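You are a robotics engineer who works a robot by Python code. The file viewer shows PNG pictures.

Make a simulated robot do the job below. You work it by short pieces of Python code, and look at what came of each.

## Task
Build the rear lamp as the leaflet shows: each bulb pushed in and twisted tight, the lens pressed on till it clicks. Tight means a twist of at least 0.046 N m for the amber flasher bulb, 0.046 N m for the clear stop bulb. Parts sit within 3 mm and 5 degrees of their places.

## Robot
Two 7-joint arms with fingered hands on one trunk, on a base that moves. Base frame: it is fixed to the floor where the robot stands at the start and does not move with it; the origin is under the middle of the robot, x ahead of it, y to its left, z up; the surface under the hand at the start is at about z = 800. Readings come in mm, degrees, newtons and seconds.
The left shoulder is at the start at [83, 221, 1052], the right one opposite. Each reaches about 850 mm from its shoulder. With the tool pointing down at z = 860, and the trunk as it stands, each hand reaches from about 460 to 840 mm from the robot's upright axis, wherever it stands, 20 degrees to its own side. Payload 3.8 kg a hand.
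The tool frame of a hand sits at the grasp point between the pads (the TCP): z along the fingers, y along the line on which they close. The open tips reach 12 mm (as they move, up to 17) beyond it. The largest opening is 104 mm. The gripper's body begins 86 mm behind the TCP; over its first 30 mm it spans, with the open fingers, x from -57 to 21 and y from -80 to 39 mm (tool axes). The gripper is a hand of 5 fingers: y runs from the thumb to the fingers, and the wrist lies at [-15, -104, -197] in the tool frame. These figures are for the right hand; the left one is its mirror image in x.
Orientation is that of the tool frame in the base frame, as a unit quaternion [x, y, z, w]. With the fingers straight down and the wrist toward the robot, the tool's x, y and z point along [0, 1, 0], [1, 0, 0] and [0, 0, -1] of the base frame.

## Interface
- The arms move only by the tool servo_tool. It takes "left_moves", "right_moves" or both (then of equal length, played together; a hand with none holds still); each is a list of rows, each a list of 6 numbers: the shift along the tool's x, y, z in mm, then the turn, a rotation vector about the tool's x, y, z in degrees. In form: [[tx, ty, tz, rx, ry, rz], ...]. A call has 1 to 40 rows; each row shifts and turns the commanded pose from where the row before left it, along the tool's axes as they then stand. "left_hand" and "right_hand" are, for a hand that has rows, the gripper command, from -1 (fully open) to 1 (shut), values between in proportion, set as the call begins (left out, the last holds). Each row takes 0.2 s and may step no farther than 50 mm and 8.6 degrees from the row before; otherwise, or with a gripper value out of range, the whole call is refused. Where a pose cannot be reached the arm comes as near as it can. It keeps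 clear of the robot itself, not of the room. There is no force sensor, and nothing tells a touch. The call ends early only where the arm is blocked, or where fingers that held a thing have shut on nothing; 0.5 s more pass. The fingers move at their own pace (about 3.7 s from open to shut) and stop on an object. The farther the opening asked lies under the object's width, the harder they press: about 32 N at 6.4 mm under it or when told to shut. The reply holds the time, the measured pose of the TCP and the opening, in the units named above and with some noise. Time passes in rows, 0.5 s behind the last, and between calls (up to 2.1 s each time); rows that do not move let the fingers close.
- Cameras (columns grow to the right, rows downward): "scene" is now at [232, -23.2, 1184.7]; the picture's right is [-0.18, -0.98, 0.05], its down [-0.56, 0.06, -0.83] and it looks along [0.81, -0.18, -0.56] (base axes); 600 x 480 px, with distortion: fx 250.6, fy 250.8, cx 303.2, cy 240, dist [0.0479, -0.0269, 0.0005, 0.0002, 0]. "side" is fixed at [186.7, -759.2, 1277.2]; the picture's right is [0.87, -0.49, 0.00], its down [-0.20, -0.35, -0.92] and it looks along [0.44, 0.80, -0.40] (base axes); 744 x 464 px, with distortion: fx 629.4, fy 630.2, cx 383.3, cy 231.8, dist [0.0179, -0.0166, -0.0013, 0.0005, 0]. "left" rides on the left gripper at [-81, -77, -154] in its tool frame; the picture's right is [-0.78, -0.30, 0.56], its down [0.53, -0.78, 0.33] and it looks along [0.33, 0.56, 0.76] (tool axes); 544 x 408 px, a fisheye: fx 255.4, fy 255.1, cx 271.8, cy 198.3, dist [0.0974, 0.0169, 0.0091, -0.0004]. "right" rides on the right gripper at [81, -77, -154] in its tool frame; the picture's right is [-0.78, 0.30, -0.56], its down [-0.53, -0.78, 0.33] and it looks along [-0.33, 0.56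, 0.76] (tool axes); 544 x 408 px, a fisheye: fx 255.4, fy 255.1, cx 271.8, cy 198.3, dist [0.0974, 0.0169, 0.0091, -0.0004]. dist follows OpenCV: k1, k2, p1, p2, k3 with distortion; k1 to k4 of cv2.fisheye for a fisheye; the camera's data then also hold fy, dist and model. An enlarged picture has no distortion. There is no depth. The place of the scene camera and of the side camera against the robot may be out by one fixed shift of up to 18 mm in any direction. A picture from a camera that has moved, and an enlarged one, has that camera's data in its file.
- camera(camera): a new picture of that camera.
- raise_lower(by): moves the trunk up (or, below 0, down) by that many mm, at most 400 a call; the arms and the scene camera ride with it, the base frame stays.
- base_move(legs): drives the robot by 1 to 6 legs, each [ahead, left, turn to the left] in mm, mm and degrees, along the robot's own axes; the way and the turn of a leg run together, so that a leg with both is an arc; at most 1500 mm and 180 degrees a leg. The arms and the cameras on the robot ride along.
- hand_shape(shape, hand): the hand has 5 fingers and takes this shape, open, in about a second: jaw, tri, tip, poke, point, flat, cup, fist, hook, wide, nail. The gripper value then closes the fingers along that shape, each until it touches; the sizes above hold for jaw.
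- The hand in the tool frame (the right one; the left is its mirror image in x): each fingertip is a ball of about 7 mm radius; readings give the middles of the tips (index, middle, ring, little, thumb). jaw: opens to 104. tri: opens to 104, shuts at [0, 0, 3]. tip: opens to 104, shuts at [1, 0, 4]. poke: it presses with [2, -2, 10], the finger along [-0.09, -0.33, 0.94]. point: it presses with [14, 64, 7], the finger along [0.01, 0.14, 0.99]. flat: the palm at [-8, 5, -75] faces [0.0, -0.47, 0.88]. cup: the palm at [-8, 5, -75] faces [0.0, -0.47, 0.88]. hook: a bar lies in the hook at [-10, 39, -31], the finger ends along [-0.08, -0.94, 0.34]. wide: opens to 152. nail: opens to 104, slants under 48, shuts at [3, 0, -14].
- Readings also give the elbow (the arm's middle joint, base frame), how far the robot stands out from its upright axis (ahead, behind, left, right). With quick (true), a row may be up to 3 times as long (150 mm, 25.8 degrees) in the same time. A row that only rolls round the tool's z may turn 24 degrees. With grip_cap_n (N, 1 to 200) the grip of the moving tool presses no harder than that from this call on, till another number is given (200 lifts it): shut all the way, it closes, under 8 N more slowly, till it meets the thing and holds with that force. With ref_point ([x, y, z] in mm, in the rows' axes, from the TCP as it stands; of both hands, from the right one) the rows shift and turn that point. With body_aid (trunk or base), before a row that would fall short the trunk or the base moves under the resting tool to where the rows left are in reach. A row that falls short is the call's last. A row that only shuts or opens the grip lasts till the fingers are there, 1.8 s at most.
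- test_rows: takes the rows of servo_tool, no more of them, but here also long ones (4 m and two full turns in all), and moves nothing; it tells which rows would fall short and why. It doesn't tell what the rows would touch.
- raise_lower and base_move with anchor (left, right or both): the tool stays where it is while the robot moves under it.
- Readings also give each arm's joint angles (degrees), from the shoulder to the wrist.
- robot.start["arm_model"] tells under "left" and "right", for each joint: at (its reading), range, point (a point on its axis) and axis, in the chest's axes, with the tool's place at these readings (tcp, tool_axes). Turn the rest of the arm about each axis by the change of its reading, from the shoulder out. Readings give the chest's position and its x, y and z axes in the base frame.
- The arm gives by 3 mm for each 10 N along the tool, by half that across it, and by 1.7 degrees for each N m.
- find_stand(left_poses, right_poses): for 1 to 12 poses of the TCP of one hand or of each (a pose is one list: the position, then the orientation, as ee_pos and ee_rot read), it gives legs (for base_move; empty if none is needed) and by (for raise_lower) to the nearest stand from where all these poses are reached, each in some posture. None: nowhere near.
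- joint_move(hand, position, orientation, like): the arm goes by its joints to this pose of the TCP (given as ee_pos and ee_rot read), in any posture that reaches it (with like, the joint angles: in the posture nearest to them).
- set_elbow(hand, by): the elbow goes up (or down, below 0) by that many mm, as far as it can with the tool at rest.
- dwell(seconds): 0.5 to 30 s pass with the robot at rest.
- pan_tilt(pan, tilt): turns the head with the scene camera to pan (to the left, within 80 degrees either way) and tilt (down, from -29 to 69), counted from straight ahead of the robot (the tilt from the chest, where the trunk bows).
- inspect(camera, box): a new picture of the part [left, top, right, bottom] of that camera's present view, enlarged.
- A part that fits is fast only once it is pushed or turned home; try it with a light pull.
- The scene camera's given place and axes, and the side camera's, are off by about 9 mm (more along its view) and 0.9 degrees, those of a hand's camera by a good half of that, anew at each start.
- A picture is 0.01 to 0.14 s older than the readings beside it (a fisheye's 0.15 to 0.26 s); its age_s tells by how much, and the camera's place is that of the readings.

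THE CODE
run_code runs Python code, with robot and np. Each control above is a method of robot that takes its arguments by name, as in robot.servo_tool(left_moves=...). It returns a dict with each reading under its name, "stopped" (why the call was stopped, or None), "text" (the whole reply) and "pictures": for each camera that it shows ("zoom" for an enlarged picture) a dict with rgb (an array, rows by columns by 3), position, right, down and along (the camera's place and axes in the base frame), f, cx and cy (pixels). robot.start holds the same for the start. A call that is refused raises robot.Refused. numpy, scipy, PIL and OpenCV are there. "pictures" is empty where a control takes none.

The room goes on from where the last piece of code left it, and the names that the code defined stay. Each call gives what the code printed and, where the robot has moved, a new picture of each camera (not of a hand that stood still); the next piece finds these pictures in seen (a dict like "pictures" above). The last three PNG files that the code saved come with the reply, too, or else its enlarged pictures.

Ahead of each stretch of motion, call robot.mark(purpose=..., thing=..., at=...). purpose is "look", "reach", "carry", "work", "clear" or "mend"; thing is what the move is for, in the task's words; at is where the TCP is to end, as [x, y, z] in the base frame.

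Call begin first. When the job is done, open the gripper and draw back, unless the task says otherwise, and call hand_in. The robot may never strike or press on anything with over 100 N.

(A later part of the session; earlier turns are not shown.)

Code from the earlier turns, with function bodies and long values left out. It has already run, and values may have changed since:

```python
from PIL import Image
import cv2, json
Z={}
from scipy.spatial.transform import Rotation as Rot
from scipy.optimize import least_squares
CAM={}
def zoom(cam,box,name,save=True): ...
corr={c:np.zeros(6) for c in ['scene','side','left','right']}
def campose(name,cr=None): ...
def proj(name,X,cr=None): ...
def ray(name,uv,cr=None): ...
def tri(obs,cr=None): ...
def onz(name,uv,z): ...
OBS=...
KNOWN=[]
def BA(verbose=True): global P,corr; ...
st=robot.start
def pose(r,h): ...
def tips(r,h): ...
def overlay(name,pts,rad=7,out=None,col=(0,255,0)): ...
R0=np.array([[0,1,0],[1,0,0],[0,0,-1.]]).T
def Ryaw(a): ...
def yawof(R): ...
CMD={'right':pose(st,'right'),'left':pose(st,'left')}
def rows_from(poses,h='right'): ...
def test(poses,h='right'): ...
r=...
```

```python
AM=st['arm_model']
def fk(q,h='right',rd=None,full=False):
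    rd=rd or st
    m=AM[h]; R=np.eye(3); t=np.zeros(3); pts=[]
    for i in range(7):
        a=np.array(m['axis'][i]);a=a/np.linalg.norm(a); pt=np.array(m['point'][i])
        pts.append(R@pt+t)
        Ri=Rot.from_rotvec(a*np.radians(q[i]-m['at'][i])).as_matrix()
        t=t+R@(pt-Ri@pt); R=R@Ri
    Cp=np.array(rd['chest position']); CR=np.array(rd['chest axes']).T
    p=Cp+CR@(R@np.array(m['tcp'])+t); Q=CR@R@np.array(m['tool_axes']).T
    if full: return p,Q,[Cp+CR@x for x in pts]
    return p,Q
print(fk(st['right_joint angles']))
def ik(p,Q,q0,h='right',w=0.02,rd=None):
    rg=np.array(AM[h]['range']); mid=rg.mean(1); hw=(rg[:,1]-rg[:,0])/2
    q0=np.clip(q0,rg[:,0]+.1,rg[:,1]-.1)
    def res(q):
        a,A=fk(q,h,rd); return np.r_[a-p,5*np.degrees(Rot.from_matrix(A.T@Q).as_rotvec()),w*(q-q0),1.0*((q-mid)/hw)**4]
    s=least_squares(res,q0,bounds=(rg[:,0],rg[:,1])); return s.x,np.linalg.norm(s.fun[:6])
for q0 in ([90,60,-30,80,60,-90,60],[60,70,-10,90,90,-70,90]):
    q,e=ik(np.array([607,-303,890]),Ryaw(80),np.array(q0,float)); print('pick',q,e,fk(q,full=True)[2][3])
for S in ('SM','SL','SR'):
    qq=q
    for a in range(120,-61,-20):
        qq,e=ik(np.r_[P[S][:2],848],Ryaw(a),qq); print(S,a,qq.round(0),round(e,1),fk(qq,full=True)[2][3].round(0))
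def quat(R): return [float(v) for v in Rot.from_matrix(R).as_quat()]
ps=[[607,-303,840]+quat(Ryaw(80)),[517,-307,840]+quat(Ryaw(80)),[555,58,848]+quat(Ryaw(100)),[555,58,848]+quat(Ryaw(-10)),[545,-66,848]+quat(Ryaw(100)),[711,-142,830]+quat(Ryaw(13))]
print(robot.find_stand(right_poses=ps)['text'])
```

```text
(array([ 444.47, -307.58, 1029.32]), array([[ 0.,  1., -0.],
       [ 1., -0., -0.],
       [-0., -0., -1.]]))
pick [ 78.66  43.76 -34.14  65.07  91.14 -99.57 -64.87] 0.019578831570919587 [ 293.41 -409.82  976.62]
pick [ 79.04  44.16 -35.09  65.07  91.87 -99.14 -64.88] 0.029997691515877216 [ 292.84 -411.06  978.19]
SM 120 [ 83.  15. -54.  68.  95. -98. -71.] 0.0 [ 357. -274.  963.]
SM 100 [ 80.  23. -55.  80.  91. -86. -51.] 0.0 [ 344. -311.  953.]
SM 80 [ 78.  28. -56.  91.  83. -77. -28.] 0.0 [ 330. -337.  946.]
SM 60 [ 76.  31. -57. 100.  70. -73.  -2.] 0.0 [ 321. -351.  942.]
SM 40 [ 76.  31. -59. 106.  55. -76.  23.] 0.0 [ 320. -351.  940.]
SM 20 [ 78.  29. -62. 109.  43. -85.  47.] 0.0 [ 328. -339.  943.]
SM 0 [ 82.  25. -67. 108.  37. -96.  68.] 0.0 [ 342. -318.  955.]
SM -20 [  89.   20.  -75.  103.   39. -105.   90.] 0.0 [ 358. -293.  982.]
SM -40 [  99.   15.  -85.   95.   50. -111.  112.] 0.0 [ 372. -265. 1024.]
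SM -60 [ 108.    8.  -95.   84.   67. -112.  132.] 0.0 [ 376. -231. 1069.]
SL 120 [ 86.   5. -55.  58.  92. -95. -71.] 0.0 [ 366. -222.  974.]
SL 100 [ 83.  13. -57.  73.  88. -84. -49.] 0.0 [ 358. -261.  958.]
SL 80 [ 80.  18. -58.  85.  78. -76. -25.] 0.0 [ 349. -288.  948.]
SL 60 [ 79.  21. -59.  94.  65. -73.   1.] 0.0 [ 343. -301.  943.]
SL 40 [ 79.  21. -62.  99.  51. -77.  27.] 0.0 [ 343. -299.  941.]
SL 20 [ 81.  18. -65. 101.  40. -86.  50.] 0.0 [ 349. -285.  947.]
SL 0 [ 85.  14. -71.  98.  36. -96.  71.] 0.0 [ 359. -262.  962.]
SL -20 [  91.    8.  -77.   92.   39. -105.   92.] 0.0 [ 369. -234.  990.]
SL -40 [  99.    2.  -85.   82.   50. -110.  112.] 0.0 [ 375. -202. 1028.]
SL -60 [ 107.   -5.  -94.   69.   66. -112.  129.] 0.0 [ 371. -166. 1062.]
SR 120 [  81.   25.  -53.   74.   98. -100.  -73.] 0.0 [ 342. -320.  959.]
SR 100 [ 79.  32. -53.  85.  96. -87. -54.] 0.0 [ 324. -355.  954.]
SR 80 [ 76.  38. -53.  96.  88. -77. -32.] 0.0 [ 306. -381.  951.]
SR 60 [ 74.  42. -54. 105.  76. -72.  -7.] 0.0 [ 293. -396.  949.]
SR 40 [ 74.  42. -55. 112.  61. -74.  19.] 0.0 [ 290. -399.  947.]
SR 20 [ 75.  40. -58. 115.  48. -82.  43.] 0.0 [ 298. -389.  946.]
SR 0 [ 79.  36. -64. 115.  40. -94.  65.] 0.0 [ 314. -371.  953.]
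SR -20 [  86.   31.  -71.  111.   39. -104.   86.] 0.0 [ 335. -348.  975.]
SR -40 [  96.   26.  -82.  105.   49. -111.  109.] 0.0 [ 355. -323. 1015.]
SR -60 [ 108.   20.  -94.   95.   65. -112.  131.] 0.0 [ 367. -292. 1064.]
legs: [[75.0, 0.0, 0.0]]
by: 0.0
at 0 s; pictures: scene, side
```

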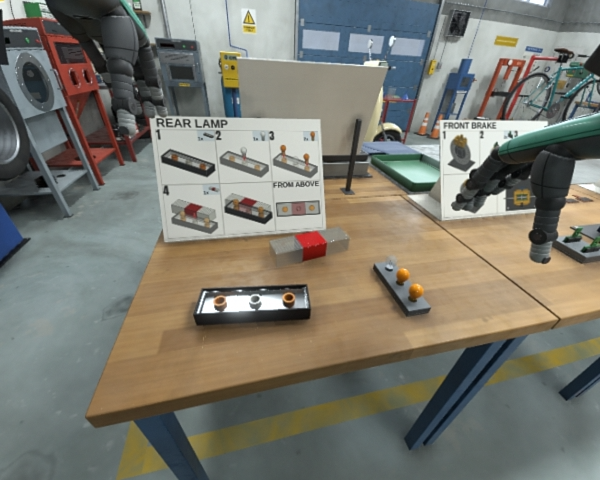

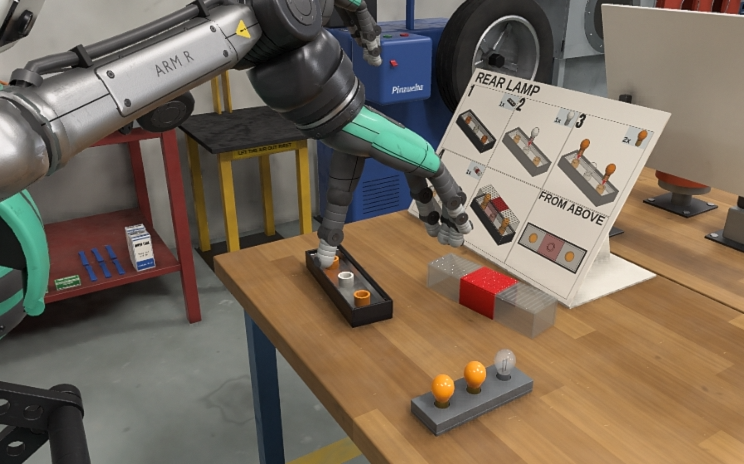

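```python
tgt=np.array([607,-303,925.]); q,e=ik(tgt,Ryaw(85),np.array([79,44,-40,65,91,-99,-65.])); print(q,e)
qs=np.array(st['right_joint angles'])
for s in np.linspace(0,1,6): print(fk(qs+(q-qs)*s)[0])
LOG=[]
def show(r,h='right'):
    global last
    last=r; LOG.append({k:v for k,v in r.items() if k!='pictures'})
    p,R=pose(r,h)
    print('t',r['time_s'],'stopped',r['stopped'],'| pos',p,'err',p-CMD[h][0],'yaw %.1f'%yawof(R),'roterr',np.degrees(Rot.from_matrix(R@CMD[h][1].T).as_rotvec()),'gap',r[h+'_finger_gap'])
    print('  tips',r[h+'_fingertips'],'\n  q',r[h+'_joint angles'],'chest',r['chest position'],r['robot x, y, heading'])
robot.mark(purpose='reach',thing='clear stop bulb',at=[607,-303,842])
r=robot.hand_shape(shape='tri',hand='right'); show(r)
r=robot.joint_move(hand='right',position=tgt.tolist(),orientation=quat(Ryaw(85)),like=[float(v) for v in q])
CMD['right']=(tgt,Ryaw(85)); show(r); print(r['text'])
```

```text
[  88.69   44.53  -44.36   60.04   98.41 -101.84  -68.62] 0.00580134492973292
[ 444.47 -307.58 1029.32]
[ 472.01 -369.04 1032.62]
[ 501.18 -401.21 1005.26]
[ 536.8  -396.21  967.49]
[ 574.54 -359.16  937.37]
[ 607. -303.  925.]
t 0.9 stopped None | pos [ 445.5 -308.9 1029.4] err [-0.1  0.1  0.1] yaw 0.0 roterr [0. 0. 0.] gap 102.0
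  tips [[8.9, 58.3, 2.7], [-9.1, 59.0, 4.1], [-25.2, -8.6, -49.7], [-35.7, -9.1, -55.6], [0.6, -59.0, 1.8]] 
  q [39.5, 110.6, 2.1, 127.9, 99.9, -69.4, 38.7] chest [44.6, 1.2, 1062.6] [-0.5, -1.9, 0.1]
t 3.5 stopped None | pos [ 608.2 -303.2  924. ] err [ 1.2 -0.2 -1. ] yaw 85.1 roterr [-0.22  0.12  0.07] gap 102.0
  tips [[8.9, 58.3, 2.7], [-9.1, 59.0, 4.1], [-25.8, -7.2, -54.5], [-36.8, -8.2, -62.2], [0.3, -60.8, 1.9]] 
  q [89.1, 44.5, -44.9, 60.2, 98.6, -101.8, -68.3] chest [44.6, 1.2, 1062.3] [-0.5, -1.9, 0.1]
time_s: 3.5
left_ee_pos: [609.5, 111.7, 1117.2]
left_ee_rot: [0.707, 0.707, 0.0, 0.0]
left_finger_gap: 103.8
left_shape: jaw
left_fingertips: [[-5.2, 57.9, 2.8], [11.5, 59.4, 4.3], [28.5, 59.7, 0.5], [42.6, 57.6, -19.1], [0.3, -58.1, 1.3]]
left_joint angles: [102.1, 16.8, -36.4, 82.6, 42.0, -115.2, 35.6]
left_elbow: [370.6, 288.5, 1062.0]
right_ee_pos: [608.2, -303.2, 924.0]
right_ee_rot: [0.043, 0.999, -0.002, -0.001]
right_finger_gap: 102.0
right_shape: tri
right_fingertips: [[8.9, 58.3, 2.7], [-9.1, 59.0, 4.1], [-25.8, -7.2, -54.5], [-36.8, -8.2, -62.2], [0.3, -60.8, 1.9]]
right_joint angles: [89.1, 44.5, -44.9, 60.2, 98.6, -101.8, -68.3]
right_elbow: [300.8, -411.2, 1010.6]
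trunk travel left (down, up): [-142.0, 315.0]
robot x, y, heading: [-0.5, -1.9, 0.1]
stands out: [685.0, 316.0, 365.0, 478.0]
chest position: [44.6, 1.2, 1062.3]
chest axes: [[0.9667, 0.0, -0.256], [0.0, 1.0, 0.0001], [0.256, -0.0001, 0.9667]]
head pan, tilt: [-10.9, 19.4]
at 4 s; pictures: scene, right, side
```

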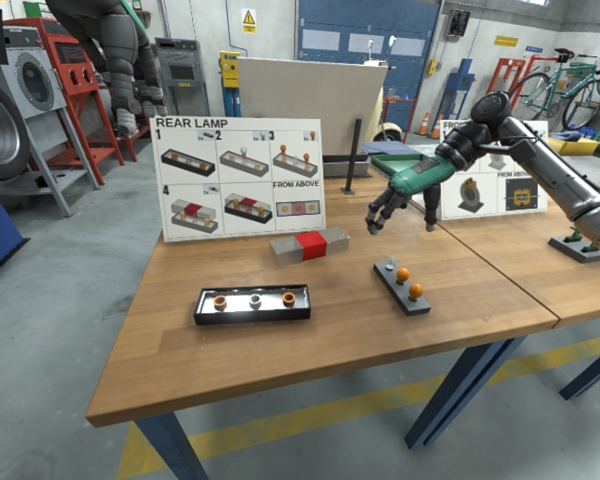

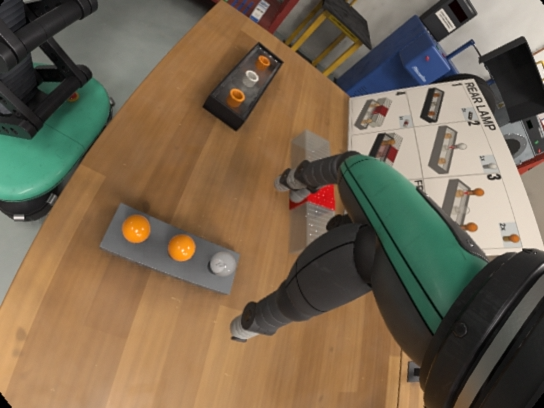

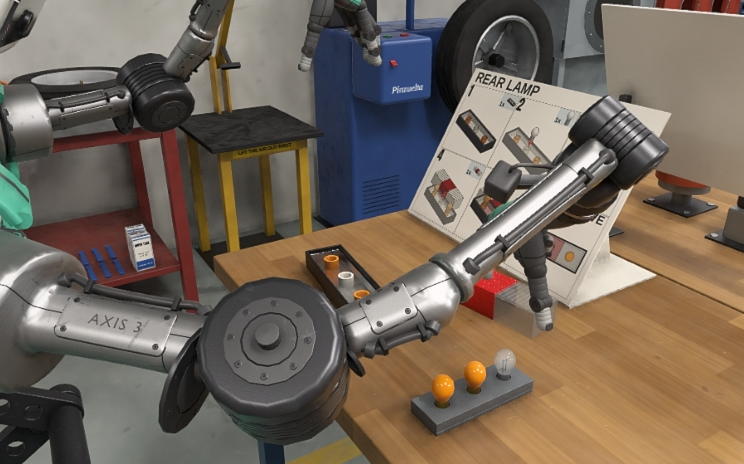

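```python
def marks(name,keys,out=None):
    im=Z[name]['rgb'].copy()
    for k in keys:
        uv=proj(name,P[k]); print(name,k,uv.round(1))
        cv2.drawMarker(im,tuple(np.round(uv).astype(int).tolist()),(0,255,0),cv2.MARKER_CROSS,7,1)
    Image.fromarray(im).save((out or name)+'.png')
zoom('right',[95,170,250,325],'r2_b'); marks('r2_b',['BC','B1','B2','Tfl','Tnl','Tnr','Tfr'])
zoom('right',[195,38,290,133],'r2_h'); marks('r2_h',['SL','SM','SR','Hfl','Hfr','Hnr','Hnl'])
zoom('side',[280,240,424,330],'d2_h'); marks('d2_h',['SL','SM','Hfl','Hnl'])
```

```text
r2_b BC [470.8 283.8]
r2_b B1 [346.9 237.5]
r2_b B2 [201.7 183.5]
r2_b Tfl [519.1 254.7]
r2_b Tnl [148.  106.3]
r2_b Tnr [ 64.  244.2]
r2_b Tfr [485.9 375.5]
r2_h SL [398.1 151. ]
r2_h SM [338.1 240.2]
r2_h SR [267.6 342.5]
r2_h Hfl [494.8 161.3]
r2_h Hfr [308.3 480. ]
r2_h Hnr [129.3 335.8]
r2_h Hnl [370.2  41.5]
d2_h SL [263.2  91. ]
d2_h SM [339.  180.4]
d2_h Hfl [310.8  20.7]
d2_h Hnl [132.9  54.8]
at 4 s; pictures: r2_b.png, r2_h.png, d2_h.png
```

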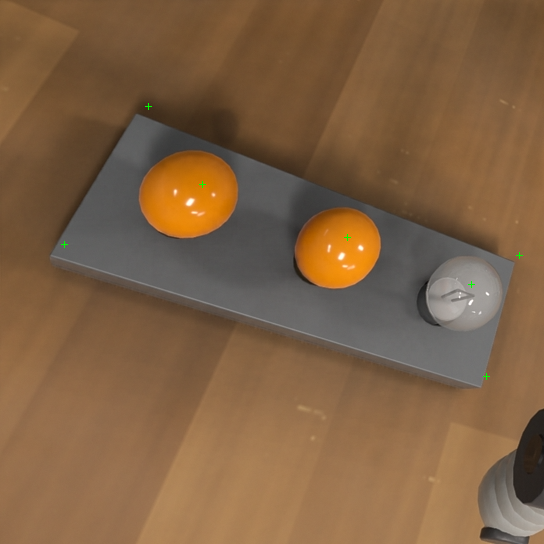

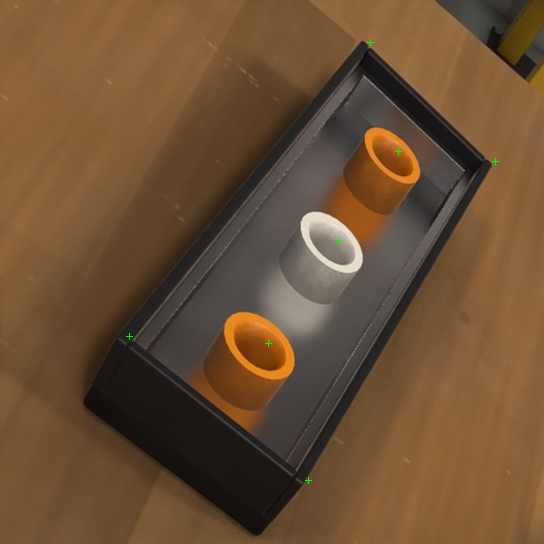

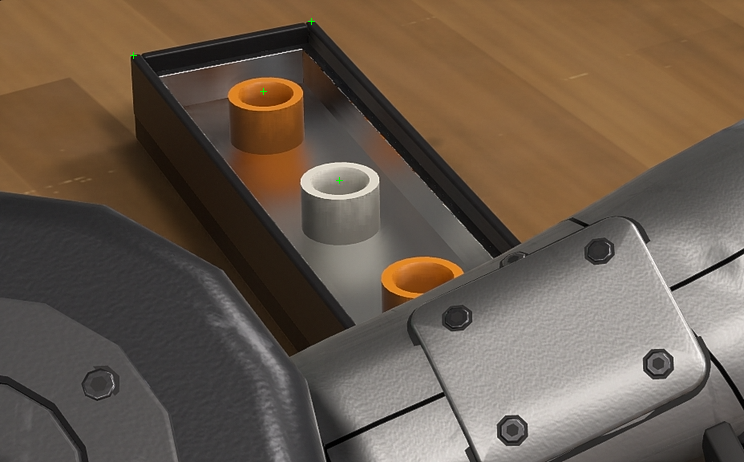

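```python
from scipy.ndimage import map_coordinates, gaussian_filter
from scipy.optimize import minimize
def edge_score(name,im,uv1,uv2,cap=30):
    a=np.stack([map_coordinates(im[...,c],[uv1[:,1],uv1[:,0]],order=1,mode='nearest') for c in range(3)],1)
    b=np.stack([map_coordinates(im[...,c],[uv2[:,1],uv2[:,0]],order=1,mode='nearest') for c in range(3)],1)
    d=np.linalg.norm(a-b,axis=1); return np.mean(np.log1p(d/cap*3))
def sph_outline(name,X,rad,n=90):
    C,R=campose(name); d=X-C; L=np.linalg.norm(d); d=d/L; a=np.cross(d,[0,0.01,1]);a/=np.linalg.norm(a);b=np.cross(d,a)
    t=np.linspace(0,2*np.pi,n,endpoint=False)[:,None]; u=np.cos(t)*a+np.sin(t)*b
    return X+rad*u/np.sqrt(1-(rad/L)**2),u,a,b,L
def fit_sphere(name,uv,X0,rad=12.7,fixr=False,span=1.5):
    im=gaussian_filter(Z[name]['rgb'].astype(float),(0.8,0.8,0)); C,d=ray(name,uv); X=C+d*np.linalg.norm(X0-C)
    _,u,a,b,L=sph_outline(name,X,rad); keep=u[:,2]>-0.35; e=1.0*L/Z[name]['f']
    def f(x):
        Y=X+x[0]*a+x[1]*b; r=rad+(0 if fixr else x[2])
        return -edge_score(name,im,proj(name,sph_outline(name,Y,r-e)[0][keep]),proj(name,sph_outline(name,Y,r+e)[0][keep]))
    g=np.arange(-span,span+.01,.3)
    best=min(([i,j,0] for i in g for j in g),key=f)
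    s=minimize(f,best,method='Nelder-Mead',options={'initial_simplex':np.vstack([best,best+0.2*np.eye(3)]),'xatol':.01,'fatol':1e-4})
    return tuple(proj(name,X+s.x[0]*a+s.x[1]*b).round(1)),rad+(0 if fixr else s.x[2]),-s.fun
def fit_ring(name,uv,z,ro=11.,ri=8.3):
    im=gaussian_filter(Z[name]['rgb'].astype(float),(0.8,0.8,0)); X=onz(name,uv,z); C,_=campose(name); e=1.2*np.linalg.norm(X-C)/Z[name]['f']*0.7
    t=np.linspace(0,2*np.pi,90,endpoint=False); u=np.stack([np.cos(t),np.sin(t),0*t],1)
    def f(x):
        Y=X+[x[0],x[1],0]
        return -sum(edge_score(name,im,proj(name,Y+(r-e)*u),proj(name,Y+(r+e)*u)) for r in (ro+x[2],ri+x[3]))
    s=minimize(f,np.zeros(4),method='Nelder-Mead',options={'initial_simplex':np.vstack([np.zeros(4),0.3*np.eye(4)]),'xatol':.01,'fatol':1e-4})
    return tuple(proj(name,X+[s.x[0],s.x[1],0]).round(1)),ro+s.x[2],ri+s.x[3]
for k,uv in {'BC':(464,293),'B1':(337.5,248),'B2':(189,193),'Tfl':(514,263),'Tnl':(137,114),'Tnr':(51,256),'Tfr':(481,386)}.items(): OBS[k]['r2_b']=uv
for k,uv in {'SL':(392,155),'SM':(331,242),'SR':(259,345),'Hfl':(492,163),'Hfr':(303,486),'Hnr':(120,337),'Hnl':(363,40)}.items(): OBS[k]['r2_h']=uv
OBS['SL']['d2_h']=(265.5,94.5);OBS['Hfl']['d2_h']=(312,21)
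for k in ('BC','B1','B2'):
    for n,uv in OBS[k].items():
        o=fit_sphere(n,uv,P[k]); print(k,n,uv,np.array(o[0]),round(o[1],2),round(o[2],2)); OBS[k][n]=o[0]
for k in ('SL','SM','SR'):
    for n,uv in OBS[k].items():
        o=fit_ring(n,uv,P[k][2]); print(k,n,uv,np.array(o[0]),round(o[1],2),round(o[2],2)); OBS[k][n]=o[0]
BA()
```

```text
BC s_b (234, 102) [232.5 102.8] 12.65 0.97
BC d_b (511, 95) [510.1  93.1] 12.53 1.14
BC r_b (386, 115) [386.1 114.1] 12.53 0.91
BC r2_b (464, 293) [463.8 292.7] 12.71 1.27
B1 s_b (304, 190) [304.2 186.3] 12.45 1.98
B1 d_b (371, 153) [370.7 149.8] 12.47 1.76
B1 r_b (336, 229) [336.1 228.5] 12.56 2.03
B1 r2_b (337.5, 248) [338.  246.9] 12.83 2.07
B2 s_b (386, 289) [385.5 286. ] 12.5 1.98
B2 d_b (222, 216) [222.1 213.5] 12.52 1.61
B2 r_b (278, 358) [279.  357.8] 12.56 2.0
B2 r2_b (189, 193) [189.8 193.5] 12.73 2.07
SL s_h (155.5, 218.5) [153.8 219.9] 11.56 8.51
SL l_h (100, 265) [ 99.5 264.2] 11.62 8.15
SL r_h (159, 194) [160.3 194.9] 11.56 8.29
SL r2_h (392, 155) [392.3 155.2] 11.57 8.55
SL d2_h (265.5, 94.5) [265.2  93.6] 11.56 8.56
SM s_h (310, 213) [309.3 213.4] 11.57 8.47
SM d_h (340, 181) [339.6 180.3] 11.58 8.58
SM l_h (201, 234) [200.2 233.3] 11.61 8.21
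SM r_h (292, 288) [293.2 288.4] 11.69 8.32
SM r2_h (331, 242) [331.7 242.1] 11.63 8.51
SR s_h (460, 206.5) [460.1 207.2] 11.64 8.51
SR d_h (423, 276.5) [422.6 277.1] 11.55 8.57
SR l_h (316, 199) [316.3 197.6] 11.56 8.36
SR r_h (411, 372) [411.2 371.4] 11.68 8.34
SR r2_h (259, 345) [259.5 345.3] 11.6 8.62
scene [-1.5   7.56 -6.81 -0.41 -0.1   0.04] [2.28 2.57 2.18 0.17 0.24 0.19]
side [ 2.29  3.85  1.72 -0.5   0.48  0.27] [2.57 3.71 4.1  0.2  0.2  0.17]
left [ 3.25 -3.96 -1.78  0.08 -0.15  0.04] [2.29 2.1  2.43 0.24 0.24 0.21]
right [ 2.07 -1.39  2.34  0.08  0.09 -0.19] [1.6  1.57 2.05 0.18 0.13 0.2 ]
SL [556.61  54.62 827.59] [1.12 1.85 3.43] {'s_h': 0.4, 'l_h': 0.1, 'r_h': 0.3, 'r2_h': 0.4, 'd2_h': 0.4}
SM [551.29  -7.36 827.65] [0.9  1.49 3.41] {'s_h': 0.2, 'd_h': 0.3, 'l_h': 0.2, 'r_h': 0.3, 'r2_h': 0.3}
SR [545.95 -69.28 827.7 ] [0.7  1.16 3.41] {'s_h': 0.2, 'd_h': 0.4, 'l_h': 0.6, 'r_h': 0.4, 'r2_h': 0.5}
Hfl [589.92  89.61 830.26] [1.31 2.09 3.48] {'s_h': 0.3, 'l_h': 0.6, 'r_h': 0.3, 'r2_h': 0.8, 'd2_h': 0.1}
Hfr [ 573.3  -109.99  830.23] [0.66 0.96 3.44] {'s_h': 0.7, 'd_h': 0.6, 'l_h': 0.8, 'r_h': 0.7, 'r2_h': 1.5}
Hnr [ 512.71 -104.64  831.11] [0.59 0.99 3.37] {'s_h': 1.1, 'd_h': 1.7, 'l_h': 1.0, 'r_h': 2.5, 'r2_h': 1.2}
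Hnl [529.71  94.29 830.69] [1.24 2.1  3.41] {'s_h': 0.8, 'd_h': 0.5, 'l_h': 1.8, 'r2_h': 1.2}
BC [ 608.43 -305.07  839.82] [0.75 0.56 3.6 ] {'s_b': 0.3, 'd_b': 0.1, 'r_b': 0.7, 'r2_b': 0.7}
B1 [ 563.17 -307.45  840.85] [0.55 0.47 3.55] {'s_b': 0.7, 'd_b': 0.1, 'r_b': 0.5, 'r2_b': 0.8}
B2 [ 518.09 -309.78  840.82] [0.5  0.44 3.5 ] {'s_b': 0.3, 'd_b': 0.0, 'r_b': 0.5, 'r2_b': 0.7}
Tfl [ 632.22 -280.5   816.82] [0.97 0.58 3.79] {'s_b': 0.5, 'r_b': 0.3, 'r2_b': 0.2}
Tnl [ 492.31 -287.43  817.22] [0.53 0.36 3.55] {'s_b': 0.4, 'd_b': 0.5, 'r_b': 0.8, 'r2_b': 0.5}
Tnr [ 494.57 -334.85  817.11] [0.62 0.56 3.6 ] {'s_b': 0.2, 'd_b': 0.4, 'r_b': 0.6, 'r2_b': 0.6}
Tfr [ 634.36 -327.4   816.74] [0.98 0.72 3.8 ] {'d_b': 0.3, 'r_b': 0.5, 'r2_b': 0.9}
Tnr0 [ 494.97 -334.92  800.56] [0.69 0.61 3.7 ] {'s_b': 1.0, 'd_b': 0.7}
Tnl0 [ 491.86 -288.44  801.05] [0.57 0.39 3.64] {'s_b': 1.0, 'd_b': 0.5, 'r_b': 0.8}
Rfl [ 731.63 -108.93  841.58] [1.56 1.17 3.67] {'s_l': 0.3, 'd_l': 0.8, 'l_l': 3.1, 'r_l': 1.0}
Rfr [ 745.11 -169.28  842.12] [1.58 1.   3.7 ] {'s_l': 0.9, 'd_l': 0.8, 'l_l': 0.8, 'r_l': 2.0}
Rnr [ 692.62 -181.49  841.93] [1.22 0.82 3.62] {'s_l': 0.9, 'd_l': 1.2, 'l_l': 0.7, 'r_l': 2.6}
Rnl [ 678.79 -120.94  841.55] [1.2  1.   3.58] {'s_l': 0.9, 'd_l': 0.8, 'l_l': 0.5, 'r_l': 2.1}
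Rnl0 [ 678.37 -121.6   801.07] [1.2  1.03 3.77] {'s_l': 0.4, 'd_l': 0.3, 'l_l': 0.5, 'r_l': 1.2}
Rnr0 [ 692.72 -182.05  800.84] [1.23 0.84 3.82] {'s_l': 1.1, 'd_l': 0.7, 'l_l': 1.7, 'r_l': 1.2}
Lfl [715.97 -45.6  841.52] [1.58 1.44 3.64] {'s_l': 0.6, 'd_l': 0.4, 'l_l': 3.3, 'r_l': 0.9}
Lnl [662.84 -58.22 841.28] [1.22 1.28 3.55] {'s_l': 0.9, 'd_l': 1.5, 'l_l': 0.9, 'r_l': 0.7}
Lfr [ 760.92 -232.01  841.82] [1.66 0.95 3.75] {'s_l': 1.1, 'd_l': 0.7, 'l_l': 0.2, 'r_l': 0.2}
Lnr [ 707.37 -244.9   841.34] [1.3  0.77 3.67] {'s_l': 0.8, 'd_l': 0.8, 'l_l': 1.7, 'r_l': 0.7}
Cbr [ 805.93 -212.5   805.34] [2.15 1.18 4.07] {'s_l': 1.7, 'l_l': 1.1, 'r_l': 1.9, 'leaf3': 1.9}
Cdot1 [833.36 -98.   861.47] [2.66 1.51 3.83] {'s_l': 0.2, 'r_l': 0.0, 'leaf3': 0.3}
Cdot2 [ 835.22 -135.79  860.88] [2.39 1.36 3.79] {'s_l': 0.5, 'r_l': 0.7, 'l_l': 0.7, 'leaf3': 0.4}
Cdot3 [ 835.91 -173.48  860.93] [2.36 1.28 3.8 ] {'s_l': 0.7, 'r_l': 0.1, 'l_l': 0.2, 'leaf3': 0.9}
Ctr [ 956.47 -208.74 1065.54] [3.68 2.04 3.31] {'leaf': 0.6, 'leaf3': 0.5}
Ctl [ 941.53  209.24 1067.46] [5.6  4.78 3.87] {'leaf3': 0.3, 'leaf2': 0.3}
at 4 s; pictures: none, as the robot has not moved
```

```python
def fullproj(cam,X,pic=None):
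    p=pic or robot.camera(camera=cam)['pictures'][cam]
    Z['_t']=p;CAM['_t']=cam; C,R=campose('_t'); q=((np.asarray(X,float)-C)@R).reshape(-1,1,3)
    K=np.array([[p['f'],0,p['cx']],[0,p['fy'],p['cy']],[0,0,1]])
    if cam in('left','right'): uv=cv2.fisheye.projectPoints(q,np.zeros(3),np.zeros(3),K,np.array(p['dist'],float))[0]
    else: uv=cv2.projectPoints(q,np.zeros(3),np.zeros(3),K,np.array(p['dist'],float))[0]
    return uv.reshape(-1,2)[0],np.linalg.norm(q),p
def zoomat(cam,X,size,name,save=True):
    uv,L,p=fullproj(cam,X); H,W=p['rgb'].shape[:2]
    h=max(size/L*p['f'],(H if cam in('scene','side') else W)/7.)/2; w=h*(W/H if cam in('scene','side') else 1)
    cx=np.clip(uv[0],w,W-w); cy=np.clip(uv[1],h,H-h)
    return zoom(cam,[cx-w,cy-h,cx+w,cy+h],name,save)
T=tips(last,'right')
zoomat('scene',CMD['right'][0],130,'s_f');overlay('s_f',T[[0,1,4]])
zoomat('side',T[4],60,'d_f');overlay('d_f',T[[0,1,4]])
zoomat('right',CMD['right'][0]+[0,-10,0],130,'r_f');overlay('r_f',T[[0,1,4]])
```

```text
at 4 s; pictures: s_f.png, d_f.png, r_f.png
```

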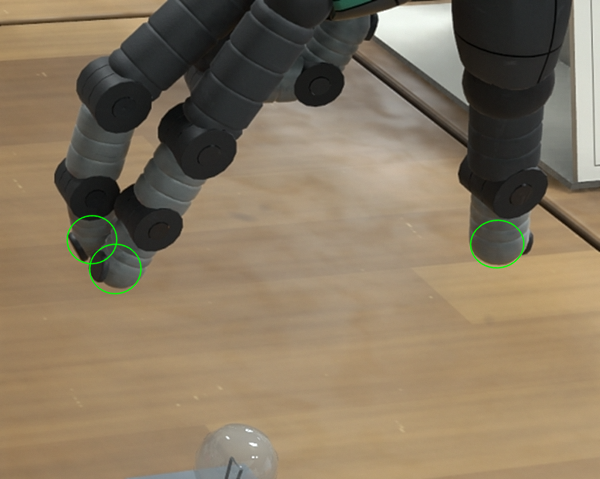

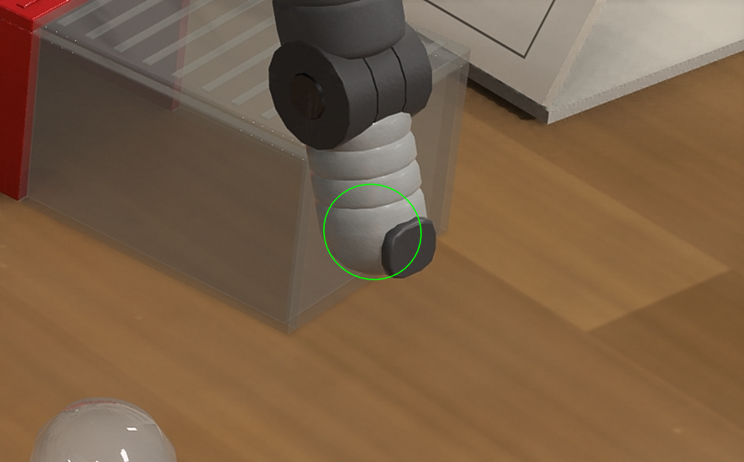

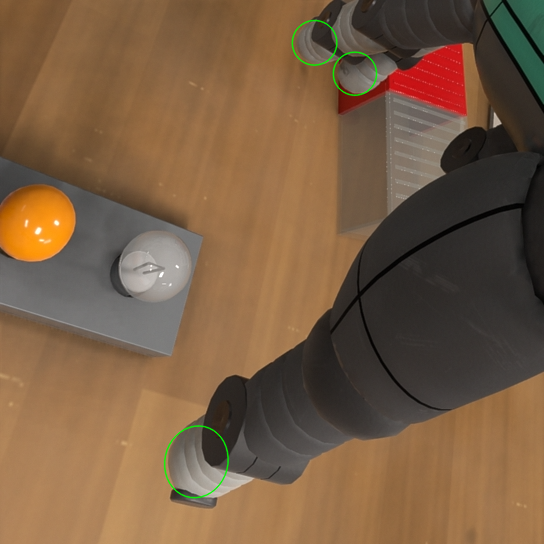

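```python
for a,b in (('s_f','s_f1'),('d_f','d_f1')): Z[b]=Z[a];CAM[b]=CAM[a]
KNOWN+= [('s_f1',np.array([116,264.]),T[0],3),('s_f1',np.array([498,239.]),T[4],3),('d_f1',np.array([374,224.]),T[4],5)]
BA(False); print({k:P[k] for k in('BC','B1','B2','SM','SL','SR','Rnl0','Tnl0')},corr)
def ease(s): return 0.5-0.5*np.cos(np.pi*s)
def line(p1,R1,n,start=None,h='right',e=ease):
    p0,Ra=start or CMD[h]; rv=Rot.from_matrix(Ra.T@R1).as_rotvec(); p1=np.asarray(p1,float)
    return [(p0+(p1-p0)*e(i/n),Ra@Rot.from_rotvec(rv*e(i/n)).as_matrix()) for i in range(1,n+1)]
def gv(gap): return float(np.clip(1-2*gap/104,-1,1))
def run(poses,h='right',grip=None,cap=None,**kw):
    a={h+'_moves':rows_from(poses,h)}
    if grip is not None: a[h+'_hand']=grip
    if cap is not None: a['grip_cap_n']=cap
    r=robot.servo_tool(**a,**kw); CMD[h]=(np.asarray(poses[-1][0],float),poses[-1][1]); show(r,h)
    extra=[l for l in r['text'].split('\n') if l.split(':')[0] not in st]
    if extra: print('  extra:',extra)
    return r
g=np.r_[P['BC'][:2],847]
robot.mark(purpose='reach',thing='clear stop bulb',at=g.tolist())
r=run(line(g,Ryaw(85),10),grip=gv(42))
zoomat('scene',P['BC'],80,'s_g');overlay('s_g',tips(r,'right')[[0,1,4]])
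zoomat('side',P['BC'],80,'d_g');overlay('d_g',tips(r,'right')[[0,1,4]])
zoomat('right',P['B1'],130,'r3_b');marks('r3_b',['BC','B1','B2','Tnl','Tnr'])
```

```text
{'BC': array([ 608.4 , -305.07,  838.43]), 'B1': array([ 563.13, -307.45,  839.47]), 'B2': array([ 518.04, -309.76,  839.45]), 'SM': array([551.29,  -7.3 , 826.21]), 'SL': array([556.63,  54.69, 826.13]), 'SR': array([545.94, -69.24, 826.28]), 'Rnl0': array([ 678.38, -121.58,  799.61]), 'Tnl0': array([ 491.8 , -288.42,  799.67])} {'scene': array([-1.65,  8.65, -6.1 , -0.42, -0.1 ,  0.04]), 'side': array([ 2.1 ,  4.85,  2.18, -0.52,  0.49,  0.27]), 'left': array([ 3.87, -3.65, -0.75,  0.06, -0.14,  0.06]), 'right': array([ 1.3 , -1.06,  3.3 ,  0.06,  0.08, -0.2 ])}
t 5.8 stopped None | pos [ 609.  -305.   846.4] err [ 0.6   0.07 -0.6 ] yaw 84.8 roterr [-0.22  0.12 -0.16] gap 43.4
  tips [[8.3, 28.0, 4.4], [-8.6, 27.8, 3.0], [-25.8, -7.2, -54.5], [-36.8, -8.2, -62.2], [-0.3, -29.5, 1.8]] 
  q [80.1, 45.2, -44.5, 61.1, 97.3, -95.2, -73.2] chest [44.8, 1.2, 1062.3] [-0.5, -1.9, 0.1]
  extra: ["right joints allow a turn about the tool's z of: [240.0, -40.0]"]
r3_b BC [438.8 317.6]
r3_b B1 [299.4 258.8]
r3_b B2 [124.7 186.7]
r3_b Tnl [ 56.3 102.5]
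r3_b Tnr [-48.6 262.9]
at 6 s; pictures: scene, right, side, s_g.png, d_g.png, r3_b.png
```

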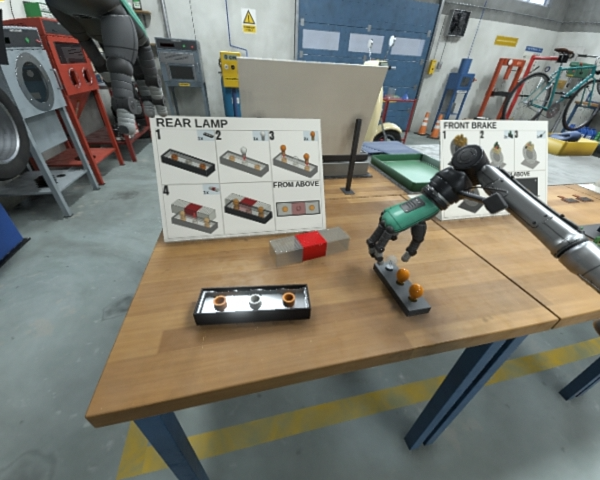

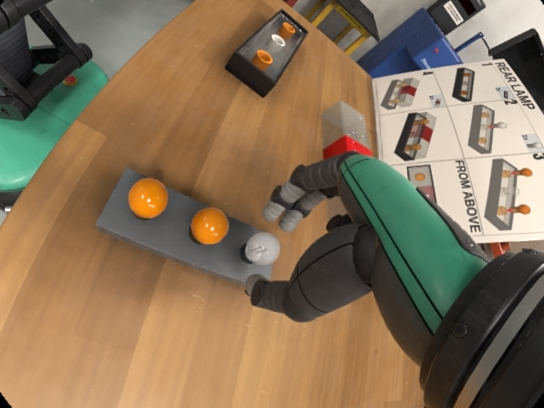

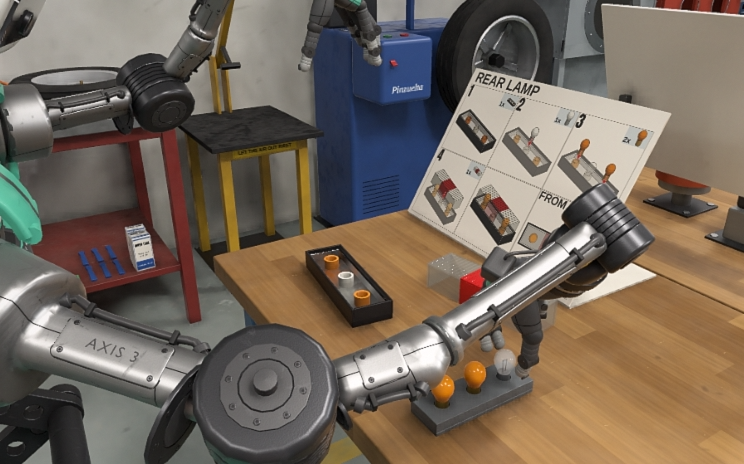

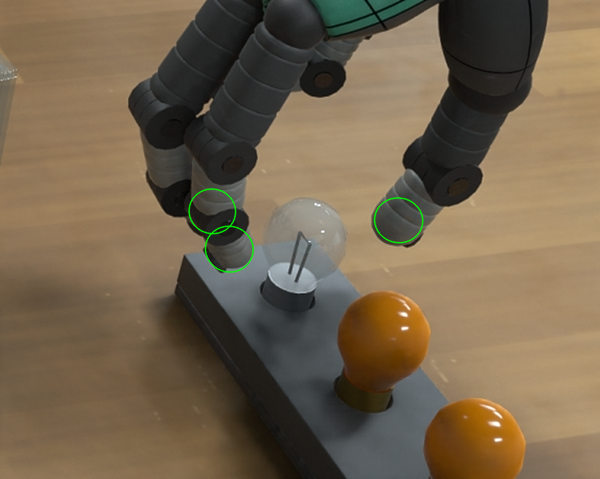

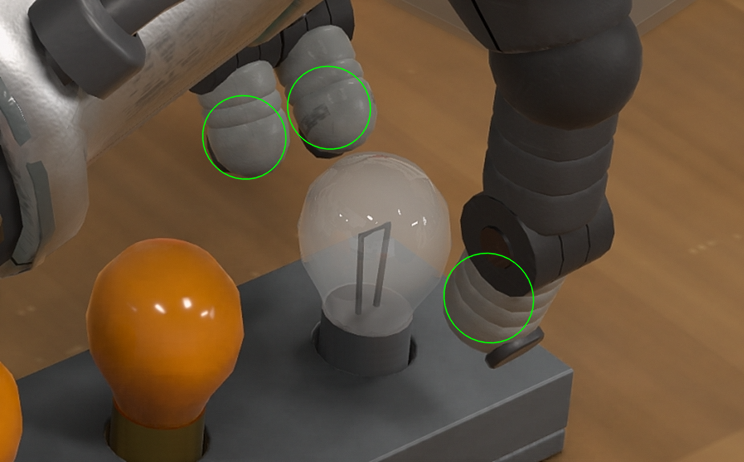

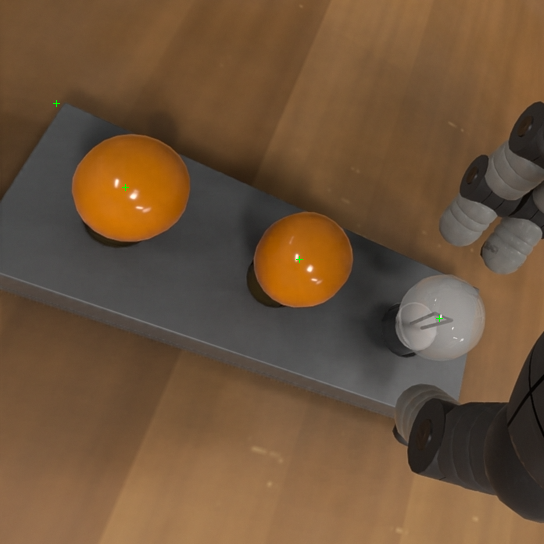

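```python
o=fit_sphere('r3_b',(441,317),P['BC']); b=onz('r3_b',o[0],P['BC'][2]); print(o,b)
for k,uv in (('B1',(304,259)),('B2',(132,188))):
    o2=fit_sphere('r3_b',uv,P[k]); print(k,o2,onz('r3_b',o2[0],P[k][2]),P[k]); OBS[k]['r3_b']=o2[0]
OBS['BC']['r3_b']=o[0]
zoomat('right',P['SM'],200,'r3_h',save=False)
g=np.array([b[0]-0.6,b[1]-0.6,842.3])
r=run(line(g,Ryaw(85),2)+[(g,Ryaw(85))]*4,grip=1,cap=10)
zoomat('scene',P['BC'],80,'s_g');overlay('s_g',tips(r,'right')[[0,1,4]])
zoomat('side',P['BC'],80,'d_g')
zoomat('right',P['BC'],70,'r_g')
```

```text
((np.float64(442.1), np.float64(316.5)), np.float64(12.459260644286374), np.float64(1.4297930020269818)) [ 609.37 -304.3   838.43]
B1 ((np.float64(304.2), np.float64(258.5)), np.float64(12.52610859520621), np.float64(1.7542064648216789)) [ 564.28 -306.79  839.47] [ 563.13 -307.45  839.47]
B2 ((np.float64(133.1), np.float64(187.0)), np.float64(12.544177448841454), np.float64(1.920015822778435)) [ 519.63 -308.95  839.45] [ 518.04 -309.76  839.45]
t 7.5 stopped None | pos [ 608.9 -305.1  841.9] err [ 0.13 -0.2  -0.4 ] yaw 84.8 roterr [-0.22  0.12 -0.16] gap 18.6
  tips [[8.2, 15.2, 4.1], [-8.9, 12.1, 3.1], [-25.3, -7.2, -57.6], [-36.5, -7.9, -64.4], [0.0, -18.4, 2.6]] 
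  q [79.6, 45.1, -44.5, 61.0, 97.2, -94.8, -73.6] chest [44.8, 1.1, 1062.3] [-0.5, -1.9, 0.1]
  extra: ["right joints allow a turn about the tool's z of: [240.0, -40.0]"]
at 7 s; pictures: scene, right, side, s_g.png, d_g.png, r_g.png
```

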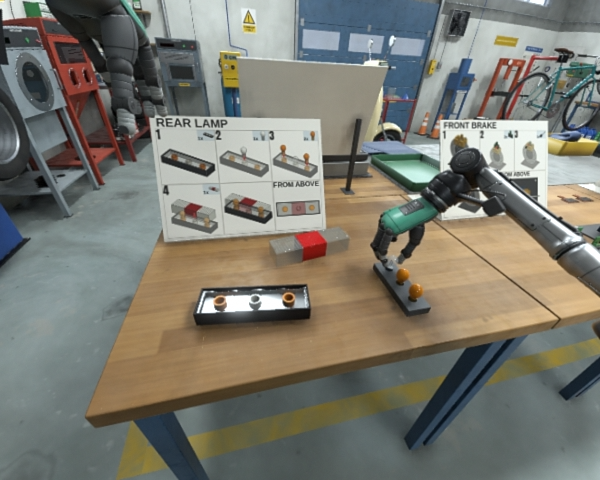

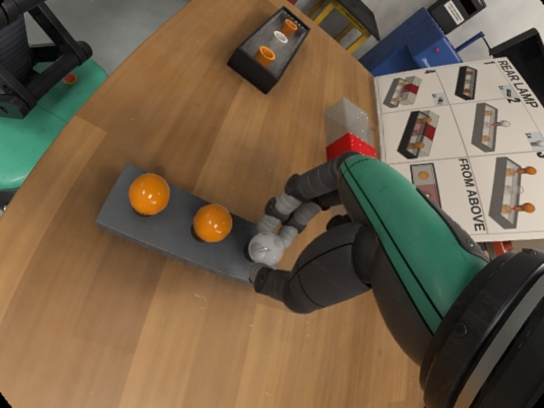

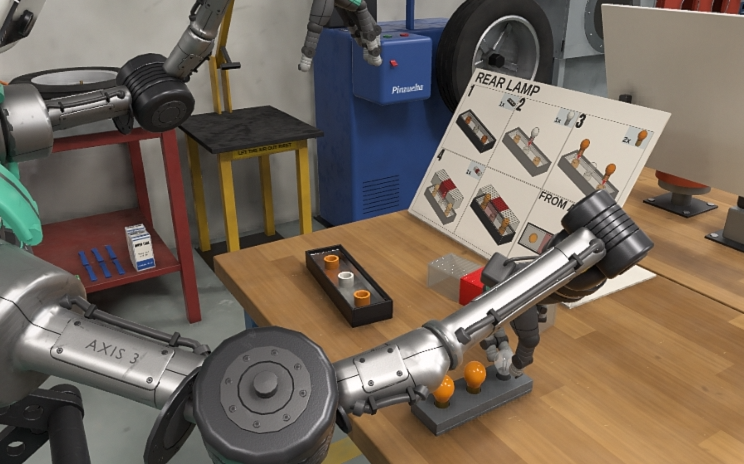

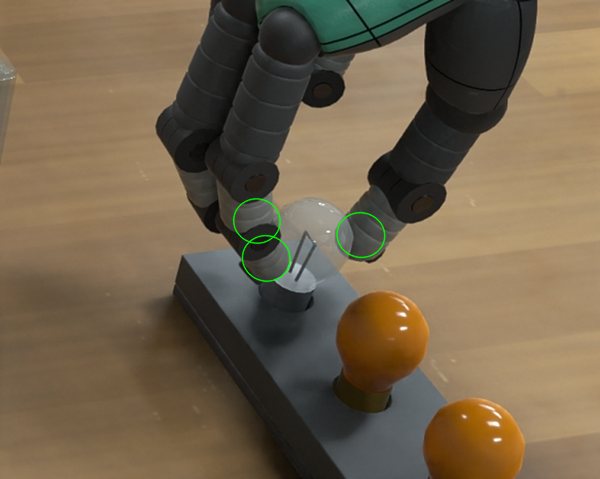

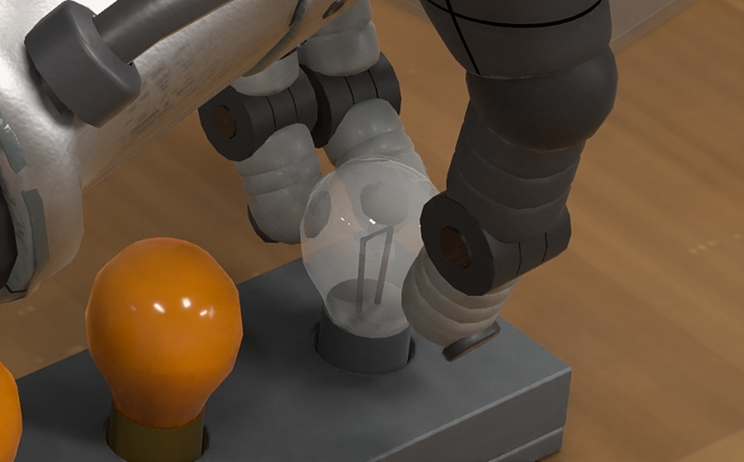

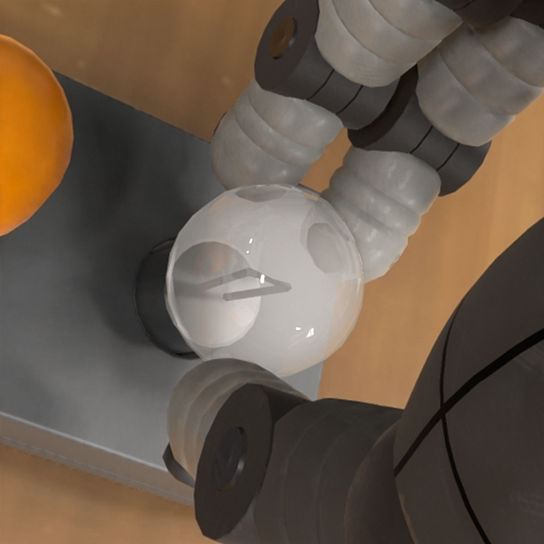

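```python
def arc(p1,R1,n,up=20,down=10,ztop=None,h='right',start=None):
    p0,Ra=start or CMD[h]; p1=np.asarray(p1,float); a=p0+[0,0,up]; b=p1+[0,0,down]
    ztop=ztop or max(a[2],b[2])+20
    t=np.linspace(0,1,400)[:,None]
    from scipy.special import comb
    c=[a,np.r_[a[:2],ztop],np.r_[a[:2]*.8+b[:2]*.2,ztop+3],np.r_[a[:2]*.2+b[:2]*.8,ztop+3],np.r_[b[:2],ztop],b]
    mid=sum(comb(5,i)*t**i*(1-t)**(5-i)*c[i] for i in range(6))
    pts=np.vstack([p0+(a-p0)*t[:-1],mid,b+(p1-b)*t[1:]])
    w=np.diff(pts,axis=0)*[1,1,1.8]; s=np.r_[0,np.cumsum(np.linalg.norm(w,axis=1)+1e-9)]; s/=s[-1]
    rv=Rot.from_matrix(Ra.T@R1).as_rotvec(); D=np.linalg.norm(p1[:2]-p0[:2]); out=[]
    for i in range(1,n+1):
        q=np.array([np.interp(ease(i/n),s,pts[:,k]) for k in range(3)]); f=np.linalg.norm(q[:2]-p0[:2])/D
        out.append((q,Ra@Rot.from_rotvec(rv*f).as_matrix()))
    return out
hov=np.r_[P['SM'][:2]+[0,0.5],874]
ps=arc(hov,Ryaw(105),20,up=18,down=4,ztop=897)
print(np.abs(np.array(rows_from(ps))).max(0)); t=test(ps)
if not t.get('right hand would fall short') or 'no' in str(t.get('right hand would fall short'))[:4]:
    robot.mark(purpose='carry',thing='clear stop bulb',at=[float(hov[0]),float(hov[1]),851])
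    r=run(ps)
    c=CMD['right'][0]-[0,0,25]
    zoomat('scene',c,90,'s_c'); zoomat('side',c,90,'d_c'); zoomat('right',c,80,'r_c')
```

```text
[ 6.18 30.11 10.64  0.    0.    2.  ]
every row is in reach
right fingertips at the last pose, as now bent (base frame): [[539.0, 6.0, 870.0], [557.0, 7.0, 871.0], [577.0, -7.0, 932.0], [588.0, -5.0, 938.0], [556.0, -24.0, 871.0]]
t 11.8 stopped None | pos [551.6  -7.1 874.2] err [ 0.31 -0.3   0.2 ] yaw 104.9 roterr [ 0.13 -0.1  -0.07] gap 17.2
  tips [[8.2, 15.2, 4.1], [-9.4, 11.9, 4.1], [-25.5, -4.6, -64.6], [-37.4, -5.3, -71.2], [0.0, -18.4, 2.6]] 
  q [83.6, 20.6, -53.4, 76.5, 93.9, -90.7, -54.4] chest [44.8, 1.3, 1062.4] [-0.5, -1.9, 0.1]
  extra: ["right joints allow a turn about the tool's z of: [190.0, -60.0]"]
at 12 s; pictures: scene, right, side, s_c.png, d_c.png, r_c.png
```

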